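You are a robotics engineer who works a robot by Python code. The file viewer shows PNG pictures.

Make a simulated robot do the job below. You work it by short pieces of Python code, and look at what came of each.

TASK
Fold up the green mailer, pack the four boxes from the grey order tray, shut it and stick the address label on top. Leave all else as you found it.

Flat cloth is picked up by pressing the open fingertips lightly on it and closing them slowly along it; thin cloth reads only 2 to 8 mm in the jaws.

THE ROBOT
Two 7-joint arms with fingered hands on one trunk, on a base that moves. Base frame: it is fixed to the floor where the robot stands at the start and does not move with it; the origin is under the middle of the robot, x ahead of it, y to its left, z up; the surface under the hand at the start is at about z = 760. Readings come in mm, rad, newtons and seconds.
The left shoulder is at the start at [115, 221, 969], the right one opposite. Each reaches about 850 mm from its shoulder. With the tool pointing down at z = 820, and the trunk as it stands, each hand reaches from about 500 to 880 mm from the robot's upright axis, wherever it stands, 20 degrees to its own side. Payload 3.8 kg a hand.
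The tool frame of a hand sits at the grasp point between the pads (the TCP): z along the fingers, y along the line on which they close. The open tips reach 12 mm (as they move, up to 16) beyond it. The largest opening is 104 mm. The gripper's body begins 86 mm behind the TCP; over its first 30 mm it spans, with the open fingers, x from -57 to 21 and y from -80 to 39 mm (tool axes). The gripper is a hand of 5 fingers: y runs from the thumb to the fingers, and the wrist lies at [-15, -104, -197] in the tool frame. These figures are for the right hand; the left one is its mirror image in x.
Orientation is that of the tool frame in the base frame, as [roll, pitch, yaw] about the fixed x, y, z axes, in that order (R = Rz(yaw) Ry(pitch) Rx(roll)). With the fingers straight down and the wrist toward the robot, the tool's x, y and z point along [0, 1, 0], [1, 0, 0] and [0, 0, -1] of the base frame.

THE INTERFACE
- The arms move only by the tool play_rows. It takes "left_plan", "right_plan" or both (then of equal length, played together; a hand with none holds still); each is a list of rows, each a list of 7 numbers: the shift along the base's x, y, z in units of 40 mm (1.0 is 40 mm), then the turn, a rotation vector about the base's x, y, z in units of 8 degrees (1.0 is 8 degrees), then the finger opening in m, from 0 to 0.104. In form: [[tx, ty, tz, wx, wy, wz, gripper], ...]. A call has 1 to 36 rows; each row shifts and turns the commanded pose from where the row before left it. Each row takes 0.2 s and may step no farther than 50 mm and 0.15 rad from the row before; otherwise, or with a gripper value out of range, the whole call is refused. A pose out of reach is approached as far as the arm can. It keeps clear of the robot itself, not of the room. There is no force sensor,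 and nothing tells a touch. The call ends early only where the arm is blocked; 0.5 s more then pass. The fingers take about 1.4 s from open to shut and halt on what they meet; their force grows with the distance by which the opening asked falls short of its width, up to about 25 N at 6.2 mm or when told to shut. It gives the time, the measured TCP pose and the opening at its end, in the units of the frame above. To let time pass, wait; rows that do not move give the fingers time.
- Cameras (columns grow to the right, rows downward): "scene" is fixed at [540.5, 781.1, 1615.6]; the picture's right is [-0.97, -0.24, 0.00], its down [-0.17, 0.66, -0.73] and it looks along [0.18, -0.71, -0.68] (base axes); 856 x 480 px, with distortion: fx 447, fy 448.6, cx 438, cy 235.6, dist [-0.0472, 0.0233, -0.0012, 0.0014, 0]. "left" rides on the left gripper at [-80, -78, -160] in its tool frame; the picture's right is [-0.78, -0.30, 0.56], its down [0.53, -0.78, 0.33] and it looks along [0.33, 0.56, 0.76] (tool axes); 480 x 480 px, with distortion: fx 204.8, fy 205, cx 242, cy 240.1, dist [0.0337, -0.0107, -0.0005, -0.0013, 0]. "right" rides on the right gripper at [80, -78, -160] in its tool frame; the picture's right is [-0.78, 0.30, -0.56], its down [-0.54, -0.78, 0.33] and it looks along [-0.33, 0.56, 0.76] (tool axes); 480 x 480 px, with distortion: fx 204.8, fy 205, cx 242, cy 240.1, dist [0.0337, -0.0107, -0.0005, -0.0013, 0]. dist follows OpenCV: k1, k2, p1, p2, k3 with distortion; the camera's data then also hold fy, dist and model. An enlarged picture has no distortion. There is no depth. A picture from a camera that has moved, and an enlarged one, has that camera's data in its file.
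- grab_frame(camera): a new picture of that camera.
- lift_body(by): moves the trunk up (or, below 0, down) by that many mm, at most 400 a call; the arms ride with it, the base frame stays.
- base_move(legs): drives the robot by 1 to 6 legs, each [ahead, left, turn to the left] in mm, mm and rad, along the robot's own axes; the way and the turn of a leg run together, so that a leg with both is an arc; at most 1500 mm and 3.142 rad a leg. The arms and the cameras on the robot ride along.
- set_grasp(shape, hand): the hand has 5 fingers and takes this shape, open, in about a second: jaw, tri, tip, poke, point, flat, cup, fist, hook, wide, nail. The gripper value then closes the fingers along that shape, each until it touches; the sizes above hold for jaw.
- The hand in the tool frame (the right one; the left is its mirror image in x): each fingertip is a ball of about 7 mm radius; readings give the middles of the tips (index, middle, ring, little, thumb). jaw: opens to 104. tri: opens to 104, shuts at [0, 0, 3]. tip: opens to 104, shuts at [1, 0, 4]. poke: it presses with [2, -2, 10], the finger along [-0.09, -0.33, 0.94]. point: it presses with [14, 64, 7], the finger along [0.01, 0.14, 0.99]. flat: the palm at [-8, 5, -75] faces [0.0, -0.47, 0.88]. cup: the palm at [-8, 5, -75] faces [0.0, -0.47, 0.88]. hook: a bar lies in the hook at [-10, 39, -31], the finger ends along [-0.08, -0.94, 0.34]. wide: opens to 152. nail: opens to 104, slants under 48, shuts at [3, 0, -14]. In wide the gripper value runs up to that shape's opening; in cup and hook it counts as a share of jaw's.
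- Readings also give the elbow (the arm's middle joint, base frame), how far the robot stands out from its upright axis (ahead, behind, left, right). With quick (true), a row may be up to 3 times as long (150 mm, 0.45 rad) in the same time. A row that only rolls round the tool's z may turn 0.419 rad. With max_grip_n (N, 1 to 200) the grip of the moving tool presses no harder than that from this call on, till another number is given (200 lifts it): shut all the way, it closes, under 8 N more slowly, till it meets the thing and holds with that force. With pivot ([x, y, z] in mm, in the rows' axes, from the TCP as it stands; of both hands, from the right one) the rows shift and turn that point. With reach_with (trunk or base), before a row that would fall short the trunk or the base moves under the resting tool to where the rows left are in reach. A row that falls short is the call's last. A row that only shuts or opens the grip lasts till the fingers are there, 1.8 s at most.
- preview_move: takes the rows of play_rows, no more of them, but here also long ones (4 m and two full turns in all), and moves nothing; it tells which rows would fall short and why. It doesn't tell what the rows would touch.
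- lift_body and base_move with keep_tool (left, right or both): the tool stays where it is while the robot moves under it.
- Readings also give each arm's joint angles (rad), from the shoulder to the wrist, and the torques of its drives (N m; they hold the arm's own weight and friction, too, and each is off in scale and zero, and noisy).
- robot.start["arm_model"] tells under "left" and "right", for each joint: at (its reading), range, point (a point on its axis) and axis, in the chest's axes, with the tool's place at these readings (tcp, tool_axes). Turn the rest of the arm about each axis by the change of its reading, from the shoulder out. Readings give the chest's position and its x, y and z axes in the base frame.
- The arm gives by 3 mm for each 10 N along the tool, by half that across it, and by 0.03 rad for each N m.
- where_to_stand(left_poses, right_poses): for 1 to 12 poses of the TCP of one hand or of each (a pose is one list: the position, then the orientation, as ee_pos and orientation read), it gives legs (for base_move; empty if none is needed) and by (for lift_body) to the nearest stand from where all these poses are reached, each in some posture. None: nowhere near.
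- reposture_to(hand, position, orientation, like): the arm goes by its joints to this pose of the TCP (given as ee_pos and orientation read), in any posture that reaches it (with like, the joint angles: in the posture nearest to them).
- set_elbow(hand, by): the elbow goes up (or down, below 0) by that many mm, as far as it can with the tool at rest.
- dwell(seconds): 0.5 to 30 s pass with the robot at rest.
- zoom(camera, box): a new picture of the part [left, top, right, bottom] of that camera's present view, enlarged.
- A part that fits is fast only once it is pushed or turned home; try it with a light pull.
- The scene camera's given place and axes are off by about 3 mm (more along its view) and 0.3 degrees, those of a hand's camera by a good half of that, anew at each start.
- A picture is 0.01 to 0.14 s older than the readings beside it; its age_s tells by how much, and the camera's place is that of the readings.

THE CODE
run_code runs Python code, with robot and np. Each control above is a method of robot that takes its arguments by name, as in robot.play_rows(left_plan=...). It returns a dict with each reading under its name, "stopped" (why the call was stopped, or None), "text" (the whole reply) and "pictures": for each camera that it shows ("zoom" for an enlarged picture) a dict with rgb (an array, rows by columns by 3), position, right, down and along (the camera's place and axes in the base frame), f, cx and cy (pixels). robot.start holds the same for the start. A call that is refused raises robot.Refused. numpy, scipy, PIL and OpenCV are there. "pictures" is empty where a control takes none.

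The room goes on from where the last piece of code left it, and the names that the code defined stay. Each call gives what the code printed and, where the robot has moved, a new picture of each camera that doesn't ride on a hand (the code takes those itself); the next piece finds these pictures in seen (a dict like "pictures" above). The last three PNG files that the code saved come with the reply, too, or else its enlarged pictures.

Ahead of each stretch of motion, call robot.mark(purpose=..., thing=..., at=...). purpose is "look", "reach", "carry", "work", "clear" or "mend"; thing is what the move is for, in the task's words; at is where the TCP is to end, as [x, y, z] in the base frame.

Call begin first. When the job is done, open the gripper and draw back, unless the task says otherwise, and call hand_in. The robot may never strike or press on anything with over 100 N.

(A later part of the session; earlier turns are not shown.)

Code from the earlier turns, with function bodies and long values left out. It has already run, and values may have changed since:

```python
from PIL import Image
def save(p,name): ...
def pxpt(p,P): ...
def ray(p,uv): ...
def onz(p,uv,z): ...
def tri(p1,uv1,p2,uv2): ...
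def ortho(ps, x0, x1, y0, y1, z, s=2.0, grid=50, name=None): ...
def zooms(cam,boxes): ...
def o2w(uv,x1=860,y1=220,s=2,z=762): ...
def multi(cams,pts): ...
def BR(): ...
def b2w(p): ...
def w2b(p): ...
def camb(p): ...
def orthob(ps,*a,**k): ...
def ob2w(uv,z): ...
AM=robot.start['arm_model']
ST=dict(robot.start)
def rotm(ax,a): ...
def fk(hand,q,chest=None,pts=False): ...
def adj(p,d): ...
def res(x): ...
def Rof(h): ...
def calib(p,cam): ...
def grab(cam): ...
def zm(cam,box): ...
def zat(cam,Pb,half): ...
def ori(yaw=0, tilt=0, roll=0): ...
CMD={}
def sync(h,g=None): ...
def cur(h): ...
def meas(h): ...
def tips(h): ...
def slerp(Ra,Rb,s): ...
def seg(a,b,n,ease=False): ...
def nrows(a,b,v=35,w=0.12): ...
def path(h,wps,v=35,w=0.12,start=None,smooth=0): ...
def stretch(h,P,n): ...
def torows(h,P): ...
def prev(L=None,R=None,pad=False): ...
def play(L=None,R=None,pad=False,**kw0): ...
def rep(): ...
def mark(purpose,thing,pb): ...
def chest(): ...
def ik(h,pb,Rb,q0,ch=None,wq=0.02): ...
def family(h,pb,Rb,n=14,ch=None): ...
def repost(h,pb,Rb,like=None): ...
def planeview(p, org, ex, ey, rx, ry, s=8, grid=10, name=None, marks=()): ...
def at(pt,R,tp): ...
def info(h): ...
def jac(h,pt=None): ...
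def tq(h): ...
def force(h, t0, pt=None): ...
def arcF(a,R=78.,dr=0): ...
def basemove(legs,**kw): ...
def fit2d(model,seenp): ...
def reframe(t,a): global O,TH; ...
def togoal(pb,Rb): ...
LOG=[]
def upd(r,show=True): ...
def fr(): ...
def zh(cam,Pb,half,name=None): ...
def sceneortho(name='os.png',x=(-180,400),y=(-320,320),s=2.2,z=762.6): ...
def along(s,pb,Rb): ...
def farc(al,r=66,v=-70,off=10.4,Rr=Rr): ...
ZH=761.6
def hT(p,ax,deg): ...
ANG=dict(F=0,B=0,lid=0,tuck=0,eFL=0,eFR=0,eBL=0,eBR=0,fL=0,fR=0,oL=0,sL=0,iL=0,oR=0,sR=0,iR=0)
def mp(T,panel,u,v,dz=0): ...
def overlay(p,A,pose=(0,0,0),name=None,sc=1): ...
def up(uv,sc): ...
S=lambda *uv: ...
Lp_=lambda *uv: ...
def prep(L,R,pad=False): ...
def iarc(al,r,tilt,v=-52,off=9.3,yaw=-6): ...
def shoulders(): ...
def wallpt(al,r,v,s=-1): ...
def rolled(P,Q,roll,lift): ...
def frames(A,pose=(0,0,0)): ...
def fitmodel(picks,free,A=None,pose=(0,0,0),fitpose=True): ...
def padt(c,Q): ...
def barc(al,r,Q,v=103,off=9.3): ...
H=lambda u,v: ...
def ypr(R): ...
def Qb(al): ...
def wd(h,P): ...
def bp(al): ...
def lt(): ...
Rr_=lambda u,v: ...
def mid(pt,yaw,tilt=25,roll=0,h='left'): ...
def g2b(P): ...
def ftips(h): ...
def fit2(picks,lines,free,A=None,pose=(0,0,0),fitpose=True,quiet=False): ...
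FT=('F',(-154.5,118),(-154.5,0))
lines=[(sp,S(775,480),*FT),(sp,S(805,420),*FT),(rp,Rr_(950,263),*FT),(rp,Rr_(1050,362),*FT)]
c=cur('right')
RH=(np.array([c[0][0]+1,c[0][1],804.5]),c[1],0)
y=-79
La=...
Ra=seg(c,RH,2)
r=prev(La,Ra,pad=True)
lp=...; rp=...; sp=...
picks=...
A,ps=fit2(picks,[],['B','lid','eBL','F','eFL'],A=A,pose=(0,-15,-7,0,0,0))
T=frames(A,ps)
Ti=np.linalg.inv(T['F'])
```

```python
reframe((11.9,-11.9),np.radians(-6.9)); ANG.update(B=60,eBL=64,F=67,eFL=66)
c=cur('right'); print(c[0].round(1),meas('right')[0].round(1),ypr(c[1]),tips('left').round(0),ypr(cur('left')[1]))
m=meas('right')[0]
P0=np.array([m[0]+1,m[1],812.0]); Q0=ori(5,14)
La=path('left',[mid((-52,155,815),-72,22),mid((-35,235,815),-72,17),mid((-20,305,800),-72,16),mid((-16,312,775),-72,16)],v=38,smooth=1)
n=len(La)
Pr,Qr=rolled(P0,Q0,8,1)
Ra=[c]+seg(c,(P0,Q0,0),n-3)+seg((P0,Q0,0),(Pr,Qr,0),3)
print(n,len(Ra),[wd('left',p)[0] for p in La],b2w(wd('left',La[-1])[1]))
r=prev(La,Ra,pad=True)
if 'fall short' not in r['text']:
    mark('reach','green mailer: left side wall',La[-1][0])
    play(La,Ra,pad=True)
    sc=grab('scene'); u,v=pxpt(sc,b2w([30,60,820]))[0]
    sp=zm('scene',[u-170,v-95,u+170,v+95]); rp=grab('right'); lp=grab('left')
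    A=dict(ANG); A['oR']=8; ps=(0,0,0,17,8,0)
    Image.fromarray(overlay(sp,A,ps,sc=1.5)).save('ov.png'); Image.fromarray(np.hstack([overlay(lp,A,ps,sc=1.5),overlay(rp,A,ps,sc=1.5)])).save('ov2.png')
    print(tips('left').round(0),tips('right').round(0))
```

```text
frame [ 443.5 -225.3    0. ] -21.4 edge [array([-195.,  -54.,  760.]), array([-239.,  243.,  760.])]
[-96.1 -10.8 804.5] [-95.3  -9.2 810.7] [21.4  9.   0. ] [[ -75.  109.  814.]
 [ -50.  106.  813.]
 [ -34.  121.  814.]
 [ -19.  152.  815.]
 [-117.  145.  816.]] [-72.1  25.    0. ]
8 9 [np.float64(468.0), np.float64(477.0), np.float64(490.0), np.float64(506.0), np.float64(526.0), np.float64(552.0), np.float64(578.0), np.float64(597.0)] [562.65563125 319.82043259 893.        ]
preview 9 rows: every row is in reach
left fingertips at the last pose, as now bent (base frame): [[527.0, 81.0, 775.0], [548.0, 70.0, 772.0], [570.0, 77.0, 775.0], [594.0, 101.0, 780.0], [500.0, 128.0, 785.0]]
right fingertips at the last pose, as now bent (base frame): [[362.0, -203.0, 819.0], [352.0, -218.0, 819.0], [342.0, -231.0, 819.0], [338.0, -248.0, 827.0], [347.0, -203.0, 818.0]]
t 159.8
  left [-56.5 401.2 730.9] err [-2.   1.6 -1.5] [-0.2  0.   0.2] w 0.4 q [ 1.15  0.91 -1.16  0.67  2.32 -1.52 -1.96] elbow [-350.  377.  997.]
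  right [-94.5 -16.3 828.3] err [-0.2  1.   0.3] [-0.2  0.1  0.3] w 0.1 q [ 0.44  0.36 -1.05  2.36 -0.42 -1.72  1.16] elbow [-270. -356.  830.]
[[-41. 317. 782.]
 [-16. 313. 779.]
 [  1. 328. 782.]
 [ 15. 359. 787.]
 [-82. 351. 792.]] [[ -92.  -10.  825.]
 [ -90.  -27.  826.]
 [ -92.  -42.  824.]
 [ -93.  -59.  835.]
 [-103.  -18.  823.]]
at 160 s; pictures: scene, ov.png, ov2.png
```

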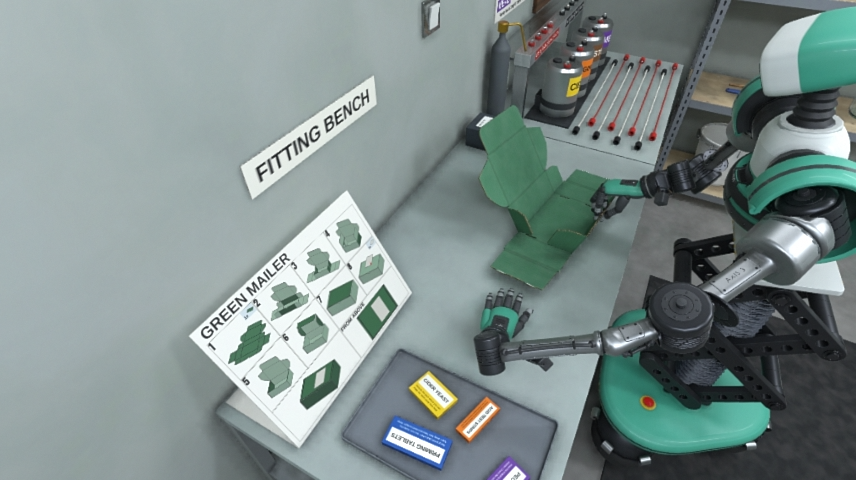

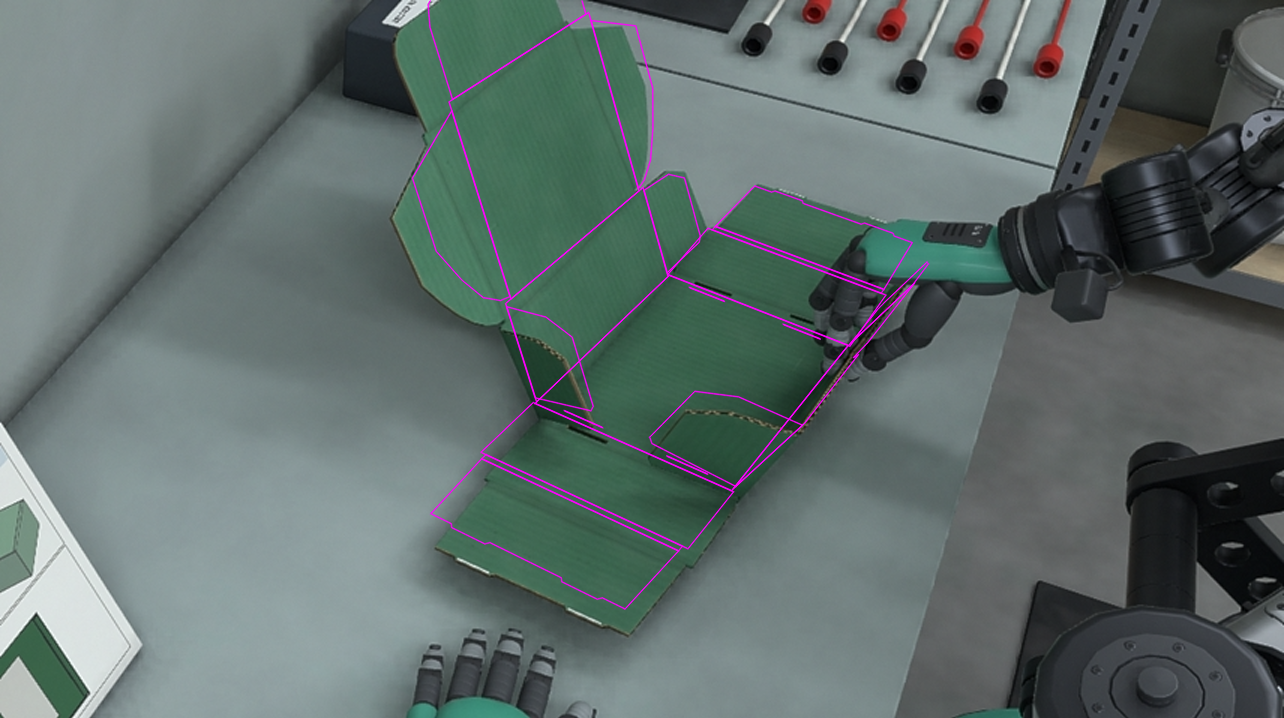

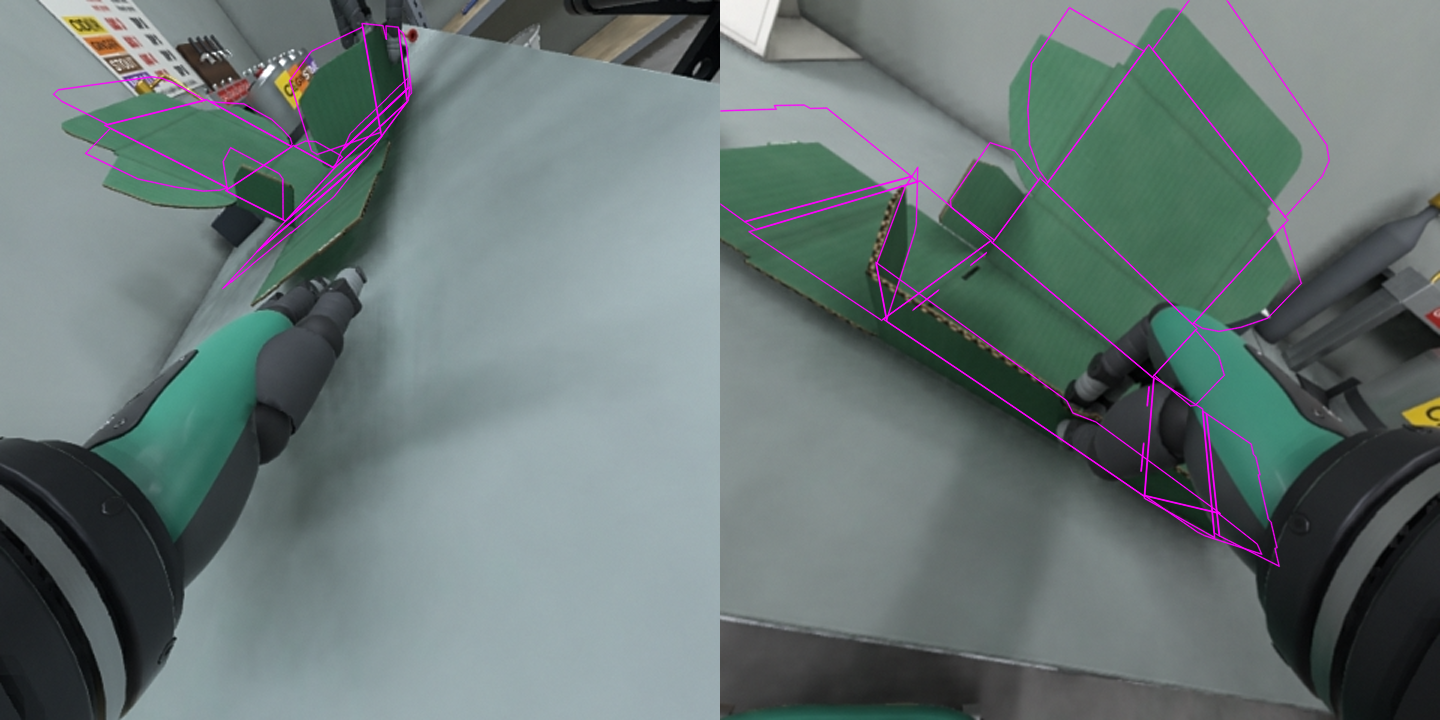

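```python
picks=[(sp,S(696,282),'floor',56,-114),(sp,S(731,296),'floor',25,-114),(sp,S(790,316),'floor',-25,-114),(sp,S(570,425),'floor',56,114),(sp,S(607,442),'floor',25,114),
(sp,S(758,183),'iR',70.7,-281.3),(sp,S(435,547),'iL',70.7,281.3),(sp,S(630,632),'iL',-70.7,281.3),(lp,S(252,304),'iL',70.7,281.3),(lp,S(363,216),'iL',-70.7,281.3),(rp,Rr_(820,142),'iL',70.7,281.3),
(sp,S(624,28),'fR',273,-178),(sp,S(392,217),'fL',273,178),(rp,Rr_(1120,64),'lid',304,108),(rp,Rr_(1042,35),'fL',273,178),(lp,S(104,185),'fL',273,178),(sp,S(686,172),'eBR',136.5,-190),(sp,S(564,356),'eBL',136.5,190),(sp,S(593,420),'eBL',84,190),
(sp,S(683,412),'eFL',-136.5,190),(sp,S(648,456),'eFL',-84,190),(sp,S(798,432),'F',-154.5,118),(rp,Rr_(870,273),'F',-154.5,118),(rp,Rr_(899,187),'eFL',-136.5,190),(sp,S(690,566),'oL',-78,199.4),(rp,Rr_(748,262),'oL',-78,199.4)]
A,ps=fit2(picks,[],['B','lid','eBL','F','eFL','oL','oR'],A=ANG,pose=(0,0,0,8,3,0))
Image.fromarray(overlay(sp,A,ps,sc=1.5)).save('ov.png')
T=frames(A,ps); Ti=np.linalg.inv(T['F']); print([(Ti@np.append(t,1))[:3].round(0)-[-76.5,0,761.6] for t in tips('right')])
for k,u,v in [('iL',-70,281),('iL',0,281),('iL',70,281),('floor',-76.5,120),('floor',76.5,120),('floor',76.5,-120),('floor',-76.5,-120)]: print(k,u,v,mp(T,k,u,v).round(1))
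print(ST['left_fingertips'])
```

```text
pose [-4.5 -3.3  0.4 13.3  3.2  2.5] {'B': 57.0, 'lid': 3.1, 'eBL': 66.1, 'F': 69.2, 'eFL': 64.6, 'oL': 0.8, 'oR': 2.6} res [0.9 0.5 0.8 2.1 0.7 0.5 0.9 1.4 0.5 1.  1.1 2.9 0.9 2.4 1.2 0.5 2.4 0.2
 1.  1.8 2.1 0.8 1.  2.5 1.7 1.2] []
[array([-48.5,  -3. ,   4.4]), array([-49.5, -21. ,   6.4]), array([-49.5, -35. ,   4.4]), array([-60.5, -52. ,   6.4]), array([-50.5, -11. ,  -6.6])]
iL -70 281 [-76.3 276.5 795.6]
iL 0 281 [ -6.3 277.2 792.6]
iL 70 281 [ 63.6 277.8 789.6]
floor -76.5 120 [-81.7 115.8 784.8]
floor 76.5 120 [ 71.1 117.3 778.3]
floor 76.5 -120 [  72.8 -122.4  765. ]
floor -76.5 -120 [ -80.1 -123.8  771.5]
[[-12.2, 95.9, -25.4], [11.0, 106.2, -19.2], [31.7, 98.5, -24.3], [54.9, 76.2, -36.3], [-39.9, 55.2, -47.0]]
at 160 s; pictures: ov.png
```

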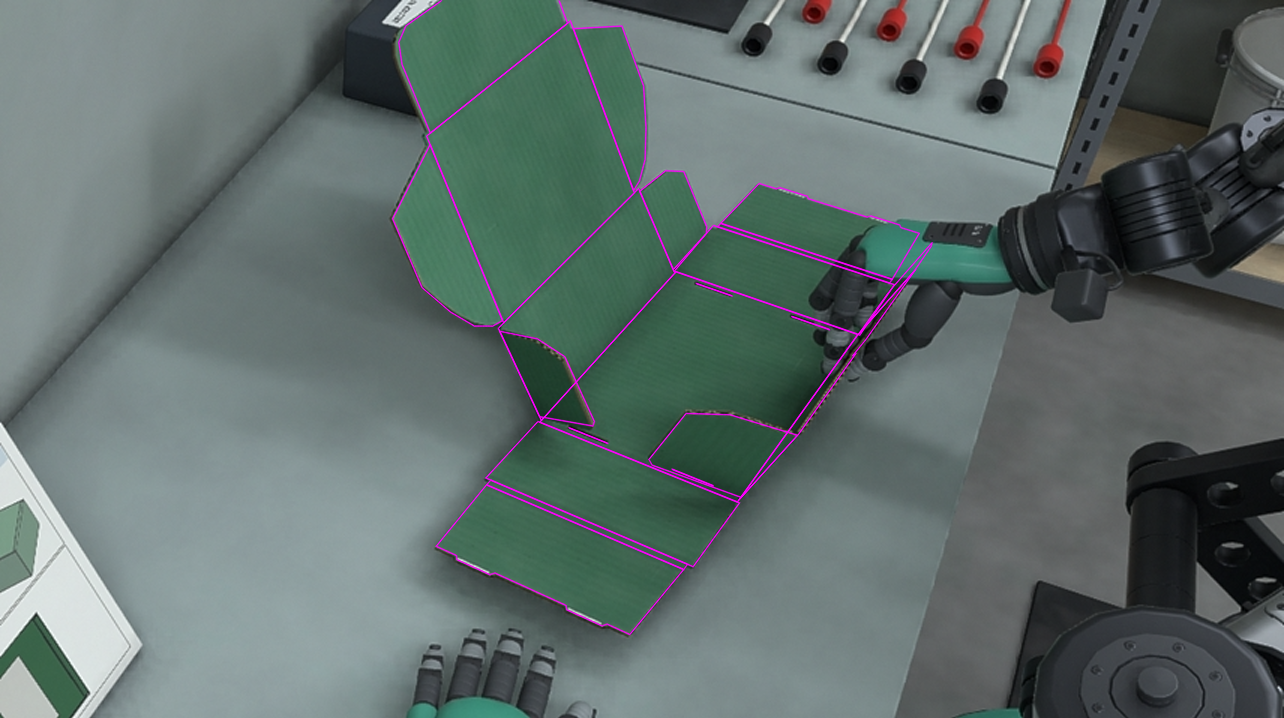

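```python
MF=np.array(ST['left_fingertips'][1])
La=[mid((-20,300,772),-72,16),mid((-24,275,771),-72,16),mid((-26,250,772),-72,16)]
c=cur('right')
Rdn=seg(c,(P0,Q0,0),3)
Rpr=[(P0,Q0,45)]+path('right',[((-91,-10,800),ori(3,6),85),((-88,-10,782),ori(2,-1),104),((-88,-10,774),ori(2,-3),104),((-88,-10,767),ori(2,-3),104)],v=14,start=(P0,Q0,45))
Ra=[c]*3+Rdn+Rpr
print(len(Ra))
r=prev(La,Ra,pad=True)
if 'fall short' not in r['text']:
    mark('reach','green mailer: left side wall',La[-1][0])
    play(La,Ra,pad=True)
    sc=grab('scene'); u,v=pxpt(sc,b2w([30,60,820]))[0]
    sp=zm('scene',[u-170,v-95,u+170,v+95]); rp=grab('right'); lp=grab('left')
    A=dict(ANG); A['oL']=10; ps=(-4,0,0)
    Image.fromarray(overlay(sp,A,ps,sc=1.5)).save('ov.png'); Image.fromarray(np.hstack([overlay(lp,A,ps,sc=1.5),overlay(rp,A,ps,sc=1.5)])).save('ov2.png')
    print(tips('left').round(0),tips('right').round(0))
```

```text
13
preview 13 rows: every row is in reach
left fingertips at the last pose, as now bent (base frame): [[493.0, 30.0, 767.0], [515.0, 17.0, 764.0], [537.0, 25.0, 767.0], [561.0, 48.0, 772.0], [467.0, 76.0, 777.0]]
right fingertips at the last pose, as now bent (base frame): [[365.0, -198.0, 757.0], [361.0, -214.0, 759.0], [353.0, -227.0, 761.0], [348.0, -243.0, 773.0], [352.0, -200.0, 758.0]]
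t 164.1
  left [-70.2 339.7 723.5] err [-3.9  1.  -0.8] [-0.2 -0.1  0.2] w 0.4 q [ 1.04  1.08 -1.2   1.1   2.39 -1.27 -1.83] elbow [-395.  398. 1005.]
  right [-89.6  -6.9 776.5] err [-1.6  3.1  9.5] [ 0.2 -1.6 -0.1] w 95.3 q [ 0.46  0.2  -0.94  2.12 -0.23 -1.84  1.05] elbow [-267. -314.  828.]
[[-54. 255. 771.]
 [-30. 253. 768.]
 [-13. 266. 774.]
 [  2. 297. 780.]
 [-96. 289. 784.]] [[ -31.    1.  772.]
 [ -35.  -16.  772.]
 [ -30.  -33.  776.]
 [ -30.  -48.  794.]
 [-148.   -9.  777.]]
at 164 s; pictures: scene, ov.png, ov2.png
```

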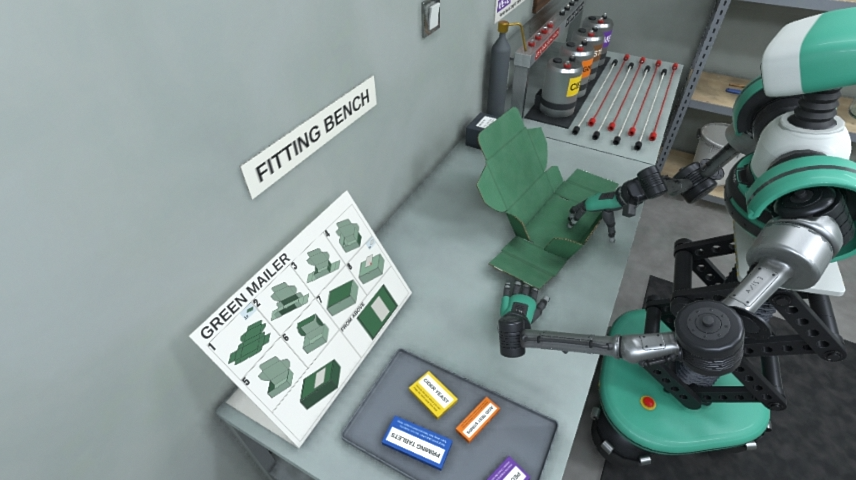

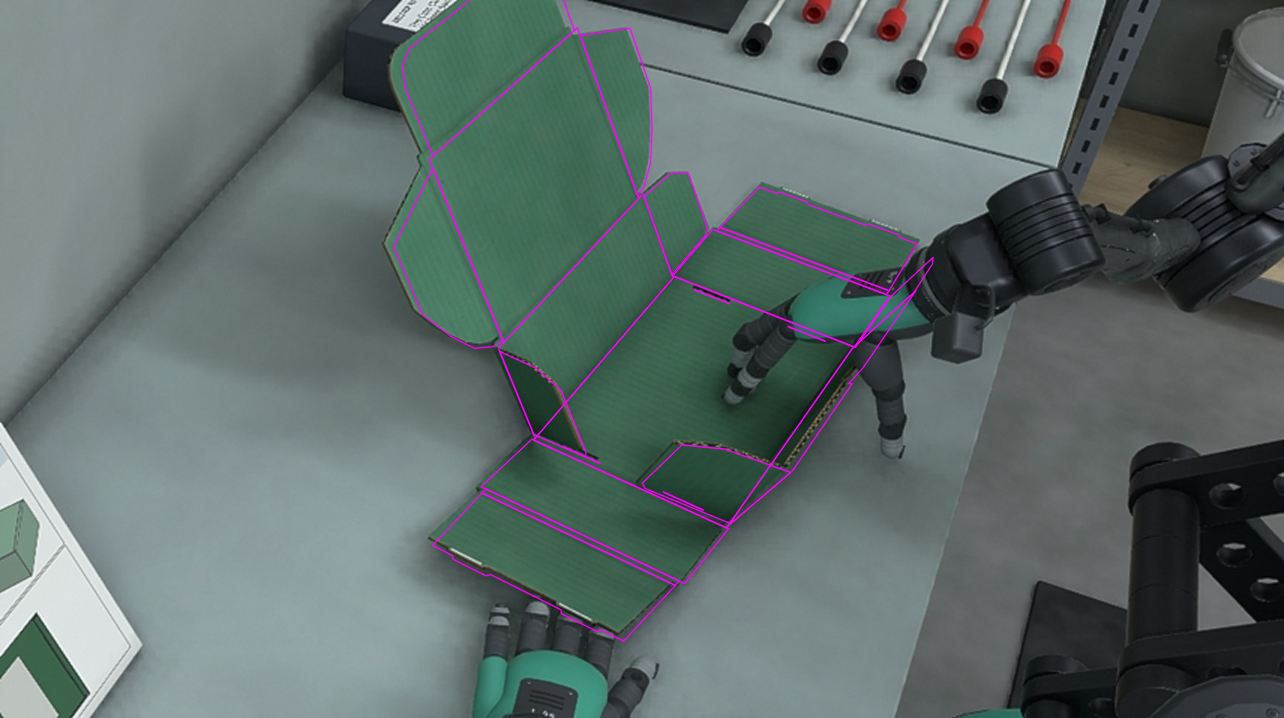

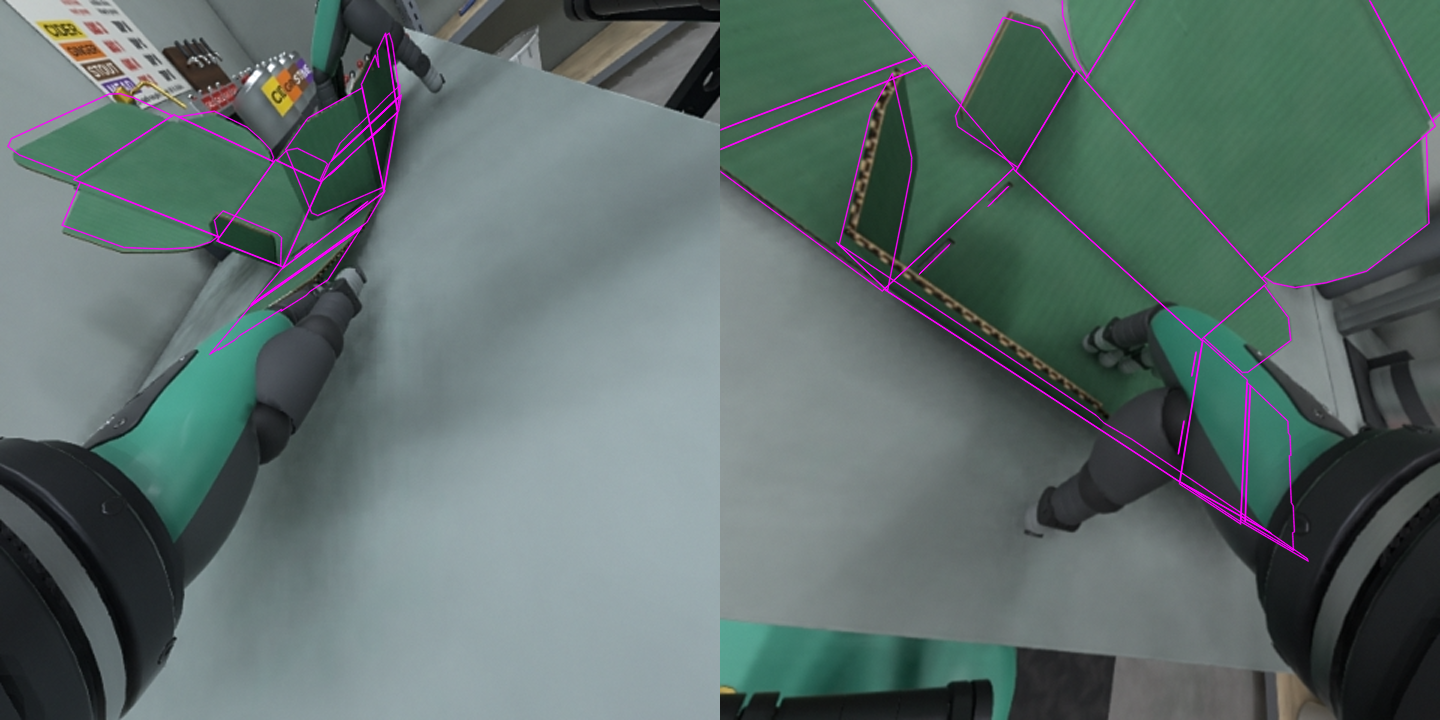

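```python
reframe((-3.0,-1.5),np.radians(-0.4))
def sarc(b,r,u=-24,yaw=-74,tilt=20,off=8.5,s=1,h='left'):
    a=np.radians(b); return mid((u,s*(120.5+r*np.cos(a)+off*np.sin(a)),ZH+r*np.sin(a)-off*np.cos(a)),yaw,tilt,h=h)
La=[sarc(16,126,tilt=17,yaw=-72),sarc(26,119,tilt=19,yaw=-73),sarc(38,109,tilt=21,yaw=-74),sarc(51,96,tilt=23,yaw=-76),sarc(65,82,tilt=25,yaw=-78)]
Lb=[sarc(78,71,tilt=26,yaw=-79),sarc(89,66,tilt=27,yaw=-80),sarc(97,66,tilt=28,yaw=-80),sarc(102,66,tilt=28,yaw=-80)]
r=prev(La+Lb)
if 'fall short' not in r['text']:
    mark('work','green mailer: left side wall',Lb[-1][0])
    play(La,None)
    sc=grab('scene'); u,v=pxpt(sc,b2w([30,60,820]))[0]
    sp=zm('scene',[u-150,v-84,u+150,v+84]); rp=grab('right'); lp=grab('left')
    A=dict(ANG); A.update(oL=65,eFL=70,eBL=70); ps=(0,0,0)
    Image.fromarray(overlay(sp,A,ps,sc=1.5)).save('ov.png'); Image.fromarray(np.hstack([overlay(lp,A,ps,sc=1.5),overlay(rp,A,ps,sc=1.5)])).save('ov2.png')
    print(tips('left').round(0),tips('right').round(0))
```

```text
frame [ 440.2 -225.6    0. ] -21.8 edge [array([-192.,  -53.,  760.]), array([-237.,  243.,  760.])]
preview 9 rows: every row is in reach
left fingertips at the last pose, as now bent (base frame): [[445.0, -94.0, 822.0], [465.0, -109.0, 814.0], [488.0, -105.0, 821.0], [515.0, -85.0, 821.0], [427.0, -43.0, 821.0]]
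t 167.8
  left [-53.6 247.6 771.5] err [-0.5  0.8  1.5] [-0.6 -0.2  0.5] w 96.1 q [ 1.04  1.06 -1.16  1.31  2.46 -1.25 -1.76] elbow [-390.  395. 1002.]
  right [-83.   -6.8 775.6] err [1.9 2.3 8.6] [ 0.1 -2.1 -0.1] w 97.7 q [ 0.46  0.21 -0.94  2.12 -0.24 -1.83  1.05] elbow [-264. -315.  830.]
[[-49. 171. 835.]
 [-24. 166. 834.]
 [ -6. 178. 836.]
 [ 11. 208. 837.]
 [-86. 210. 838.]] [[ -24.    2.  771.]
 [ -23.  -16.  771.]
 [ -21.  -32.  775.]
 [ -23.  -48.  794.]
 [-143.   -9.  776.]]
at 168 s; pictures: scene, ov.png, ov2.png
```

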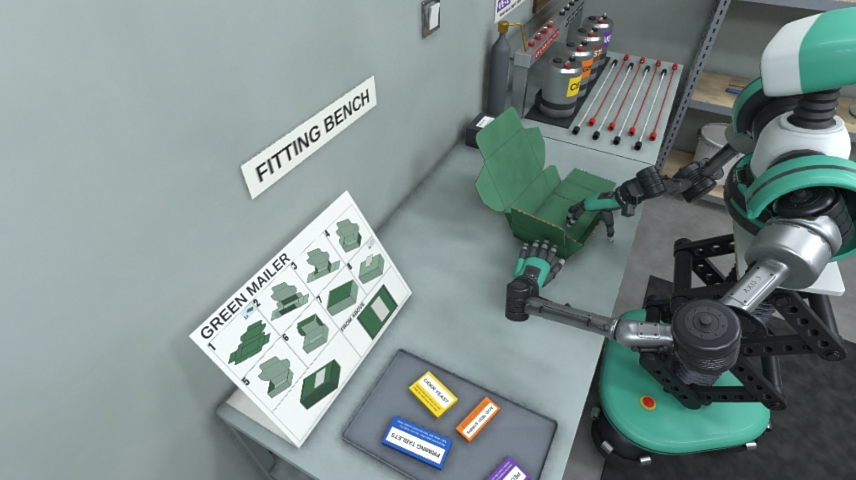

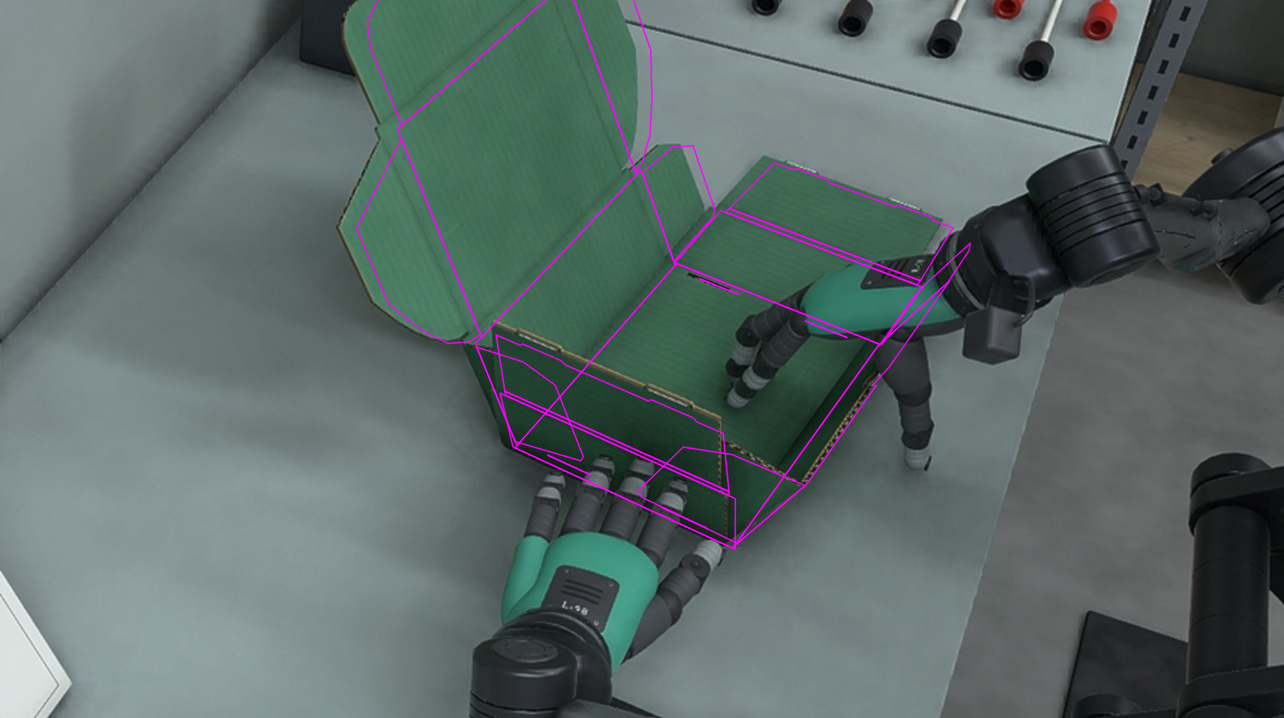

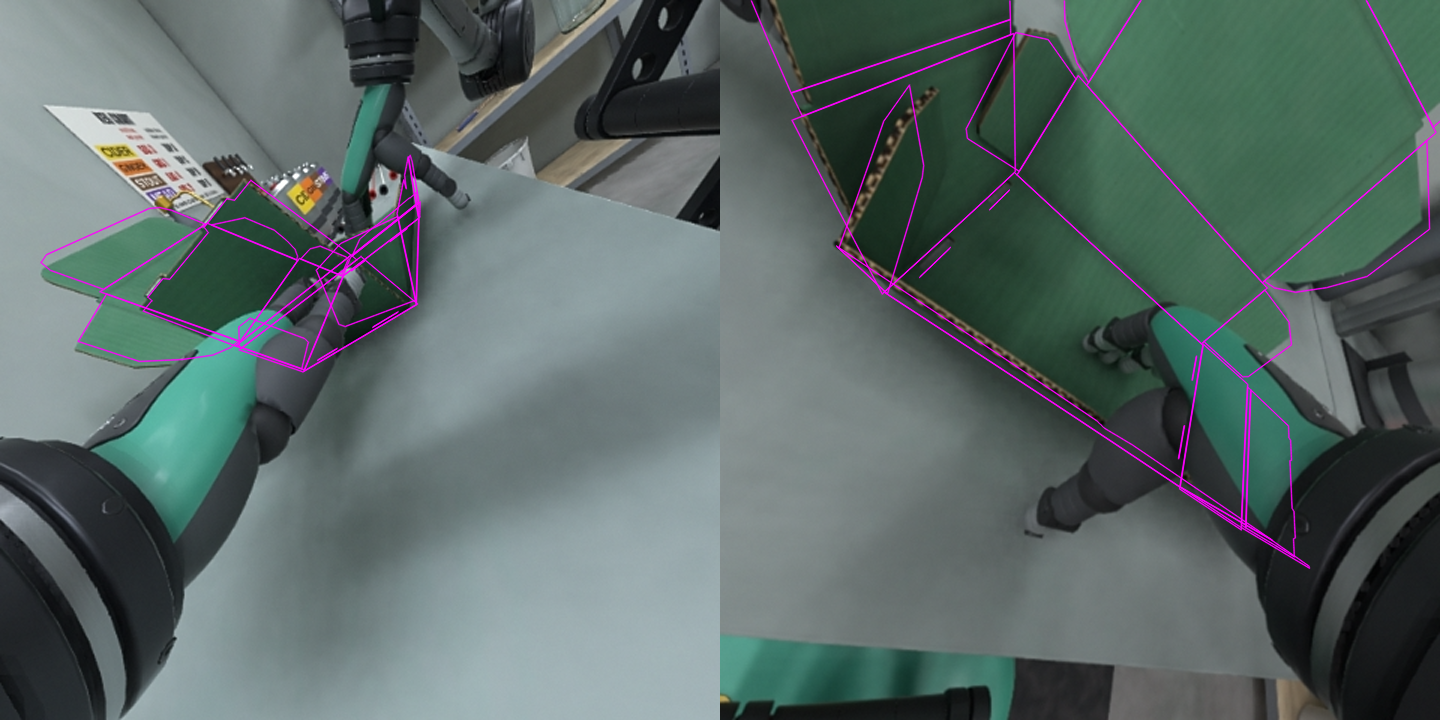

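```python
reframe((4.0,-3.5),0)
Lb=[sarc(78,71,u=-27,tilt=26,yaw=-79),sarc(89,66,u=-27,tilt=27,yaw=-80),sarc(97,66,u=-27,tilt=28,yaw=-80),sarc(102,66,u=-27,tilt=28,yaw=-80)]
play(Lb,None)
sc=grab('scene'); u,v=pxpt(sc,b2w([30,60,820]))[0]
sp=zm('scene',[u-150,v-84,u+150,v+84]); rp=grab('right'); lp=grab('left')
A=dict(ANG); A.update(oL=99,eFL=105,eBL=105,B=57); ps=(0,0,0)
Image.fromarray(overlay(sp,A,ps,sc=1.5)).save('ov.png'); Image.fromarray(np.hstack([overlay(lp,A,ps,sc=1.5),overlay(rp,A,ps,sc=1.5)])).save('ov2.png')
print(tips('left').round(0),tips('right').round(0))
```

```text
frame [ 442.6 -230.3    0. ] -21.8 edge [array([-196.,  -50.,  760.]), array([-241.,  247.,  760.])]
t 171.2
  left [-52.4 197.6 766.2] err [0.1 0.9 5.1] [-2.1 -0.7  0.3] w 96.1 q [ 1.02  1.   -1.18  1.35  2.5  -1.2  -1.78] elbow [-380.  390.  986.]
  right [-86.5  -3.1 775.5] err [2.4 2.5 8.5] [ 0.2 -2.2  0.1] w 97.7 q [ 0.47  0.21 -0.94  2.12 -0.24 -1.83  1.05] elbow [-268. -312.  828.]
[[-52. 126. 835.]
 [-27. 119. 841.]
 [ -9. 131. 837.]
 [ 10. 161. 836.]
 [-88. 167. 834.]] [[ -28.    6.  771.]
 [ -26.  -12.  771.]
 [ -25.  -29.  775.]
 [ -27.  -44.  794.]
 [-146.   -6.  775.]]
at 171 s; pictures: scene, ov.png, ov2.png
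```

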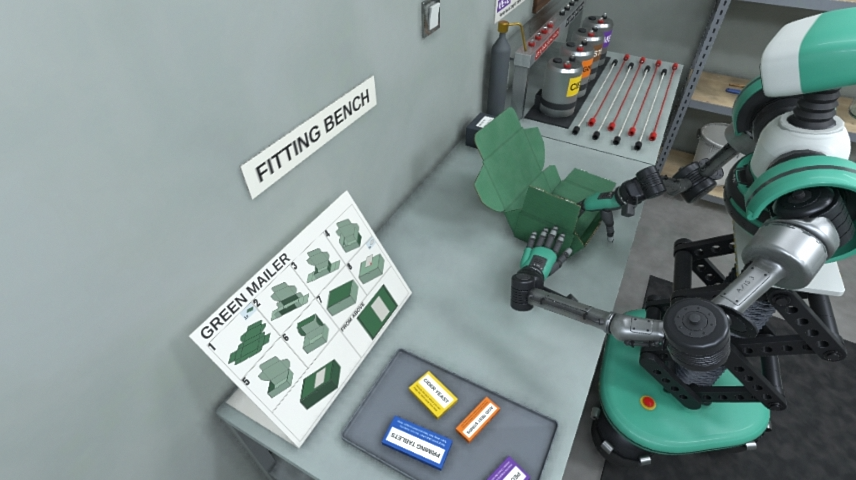

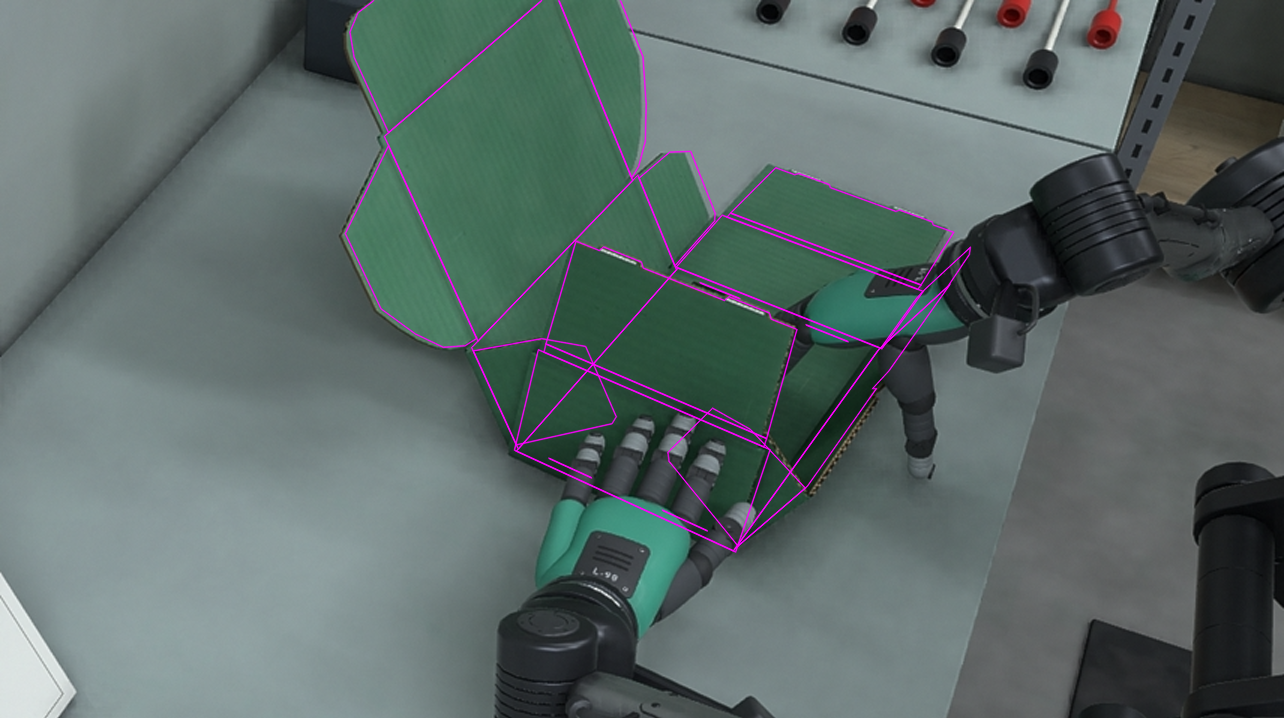

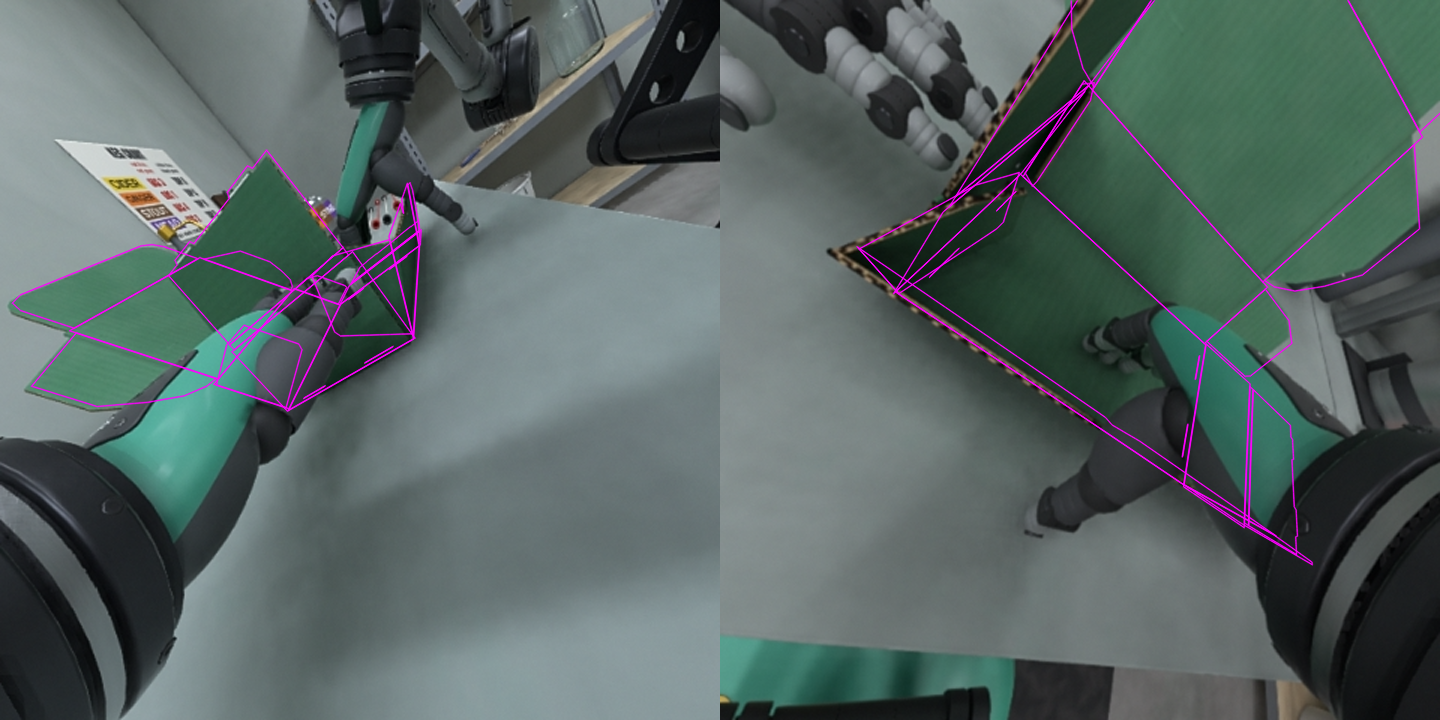

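```python
c=cur('right'); print(c[0].round(1),ypr(c[1]))
QW=ori(0,0,65)
Ra=[c,c]+path('right',[((-86,-15,830),ori(2,0,3),104),((-75,-90,885),ori(0,0,22),104),((-30,-210,880),ori(0,0,50),104),((0,-265,835),QW,104)],v=45,smooth=2)
QL=ori(-88,15)
La=path('left',[mid((-27,160,845),-80,28),mid((-25,210,862),-80,27),mid((-20,250,890),-82,25),mid((-10,235,950),-85,20),((5,215,930),QL,104)],v=42,smooth=1)
print(len(La),len(Ra),wd('left',La[-1]),wd('right',Ra[-1]),max(wd('left',p)[0] for p in La))
r=prev(La,Ra,pad=True)
q=np.array(ST['right_joint angles'])
for P in Ra[2::2]+[Ra[-1],(np.array([0,-110,812.]),QW,104),(np.array([-35,-175,812.]),ori(17,0,65),104)]:
    q,e1,e2=ik('right',P[0],P[1],q); print(q.round(2),round(e1,1),round(e2,3))
print(np.round(AM['right']['range'],2).tolist())
for l in LOG:
    if l.get('right_shape')=='wide' or l.get('left_shape')=='wide': print(l['right_shape'],l['right_width'],l['right_fingertips']); break
```

```text
[-88.9  -5.6 767. ] [ 2.4 -3.   0. ]
11 15 (np.float64(542.0), array([  15.,  367., 1093.])) (np.float64(388.0), array([-104., -450.,  905.])) 573.0
preview 15 rows: right hand would fall short: row 7, 8, 9, 10, 11, 12, 13 (row 7: joint 4 at its end (1 is at the shoulder); short by 24.0 mm and 0.087 rad; another posture of the arm reaches the last pose; with reach_with the robot looks for a place from which the rows are in reach)
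left fingertips at the last pose, as now bent (base frame): [[491.0, -110.0, 971.0], [508.0, -129.0, 972.0], [532.0, -126.0, 971.0], [561.0, -111.0, 977.0], [479.0, -58.0, 982.0]]
right fingertips at the last pose, as now bent (base frame): [[405.0, -494.0, 833.0], [402.0, -499.0, 817.0], [399.0, -510.0, 803.0], [388.0, -531.0, 798.0], [293.0, -454.0, 828.0]]
[ 0.46  0.24 -0.83  2.21 -0.13 -1.85  1.01] 0.0 0.0
[ 0.41  0.3  -0.66  2.4  -0.03 -1.85  0.99] 0.0 0.0
[ 0.23  0.3  -0.3   2.51  0.22 -1.74  0.87] 7.5 0.029
[ 0.04  0.23  0.1   2.51  0.56 -1.55  0.69] 8.4 0.036
[-0.07  0.14  0.39  2.45  0.86 -1.43  0.51] 0.0 0.0
[-0.05  0.1   0.56  2.25  1.13 -1.39  0.34] 0.0 0.0
[ 0.01  0.09  0.66  1.99  1.33 -1.39  0.17] 0.0 0.0
[ 0.01  0.09  0.66  1.99  1.33 -1.39  0.17] 0.0 0.0
[-0.03 -0.16  0.31  2.1   0.98 -1.17  0.22] 0.0 0.0
[ 0.02  0.05  0.47  1.96  1.32 -1.49  0.06] 0.0 0.0
[[-1.15, 2.97], [-0.4, 2.57], [-2.57, 2.57], [0.03, 2.51], [-2.86, 2.86], [-2.01, 2.01], [-3.0, 3.0]]
nail 46.3 [[0.8, 29.8, -13.5], [-9.3, -4.3, -46.4], [-24.8, -7.3, -55.1], [-36.1, -8.2, -60.9], [1.7, -32.1, -14.9]]
at 173 s; pictures: scene
```

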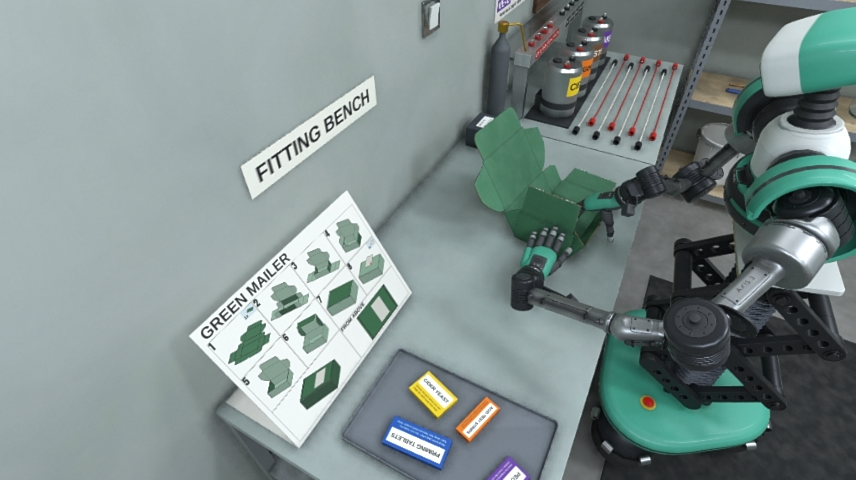

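```python
Ra=[c,c]+path('right',[((-84,-12,825),ori(2,0,2),104),((-60,-35,868),ori(0,0,8),104),((0,-110,872),ori(0,0,28),104),((10,-200,862),ori(0,0,52),104),((0,-265,835),QW,104)],v=45,smooth=1)
QL=ori(-88,10)
La=path('left',[mid((-27,160,845),-80,28),mid((-25,210,862),-80,27),mid((-20,252,892),-82,25),mid((-10,215,935),-85,20),((10,130,905),QL,104)],v=44,smooth=1)
print(len(La),len(Ra),wd('left',La[-1]),min(wd('right',p)[0] for p in Ra))
r=prev(La,Ra,pad=True)
if 'fall short' not in r['text']:
    mark('reach','green mailer: front and back walls',Ra[-1][0])
    play(La,Ra,pad=True)
    r=robot.set_grasp(shape='jaw',hand='left'); upd(r,show=False); CMD['left'][2]=0.104
    r=robot.set_grasp(shape='wide',hand='right'); upd(r,show=False); CMD['right'][2]=0.152
    rep(); print(ST['right_fingertips'],ST['left_fingertips'])
    sc=grab('scene'); u,v=pxpt(sc,b2w([20,0,830]))[0]
    sp=zm('scene',[u-170,v-95,u+170,v+95]); rp=grab('right'); lp=grab('left')
    A=dict(ANG); A.update(oL=46,eFL=68,eBL=68,B=57,F=64); ps=(0,0,0)
    Image.fromarray(overlay(sp,A,ps,sc=1.5)).save('ov.png'); Image.fromarray(np.hstack([overlay(lp,A,ps,sc=1.5),overlay(rp,A,ps,sc=1.5)])).save('ov2.png')
```

```text
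13 15 (np.float64(516.0), array([  20.,  267., 1081.])) 289.0
preview 15 rows: every row is in reach
left fingertips at the last pose, as now bent (base frame): [[463.0, -194.0, 939.0], [480.0, -213.0, 936.0], [503.0, -211.0, 938.0], [533.0, -196.0, 946.0], [451.0, -144.0, 953.0]]
right fingertips at the last pose, as now bent (base frame): [[405.0, -493.0, 833.0], [403.0, -499.0, 817.0], [399.0, -510.0, 803.0], [388.0, -531.0, 798.0], [294.0, -454.0, 828.0]]
t 179.8
  left [ 12.4 131.6 896.8] err [ 2.4  1.6 -8.2] [-0.1 -0.1  0.3] w 96.1 q [ 1.47  0.79 -1.25  1.43  2.12 -1.32 -1.23] elbow [-290.  366. 1046.]
  right [   4.5 -265.2  828.6] err [ 4.5 -0.2 -6.4] [ 0.  -0.1  0.2] w 97.8 q [-0.18  0.26  0.54  2.06  1.46 -1.14  0.2 ] elbow [-423. -400.  831.]
t 181.7
  left [ 12.2 131.6 896.8] err [ 2.2  1.6 -8.2] [-0.1 -0.1  0.3] w 103.9 q [ 1.47  0.79 -1.25  1.43  2.12 -1.32 -1.23] elbow [-294.  366. 1047.]
  right [   4.2 -265.2  828.6] err [ 4.2 -0.2 -6.4] [-0.   0.   0.1] w 151.1 q [-0.18  0.26  0.54  2.06  1.46 -1.14  0.2 ] elbow [-422. -404.  835.]
[[6.2, 82.1, -13.4], [-11.5, 80.7, -11.7], [-28.6, 82.1, -15.4], [-45.1, 73.7, -34.3], [0.8, -82.6, -14.4]] [[-6.3, 59.1, 2.7], [10.5, 59.6, 4.0], [27.2, 59.7, -0.2], [44.1, 56.7, -20.2], [0.8, -60.6, 1.9]]
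at 182 s; pictures: scene, ov.png, ov2.png
```

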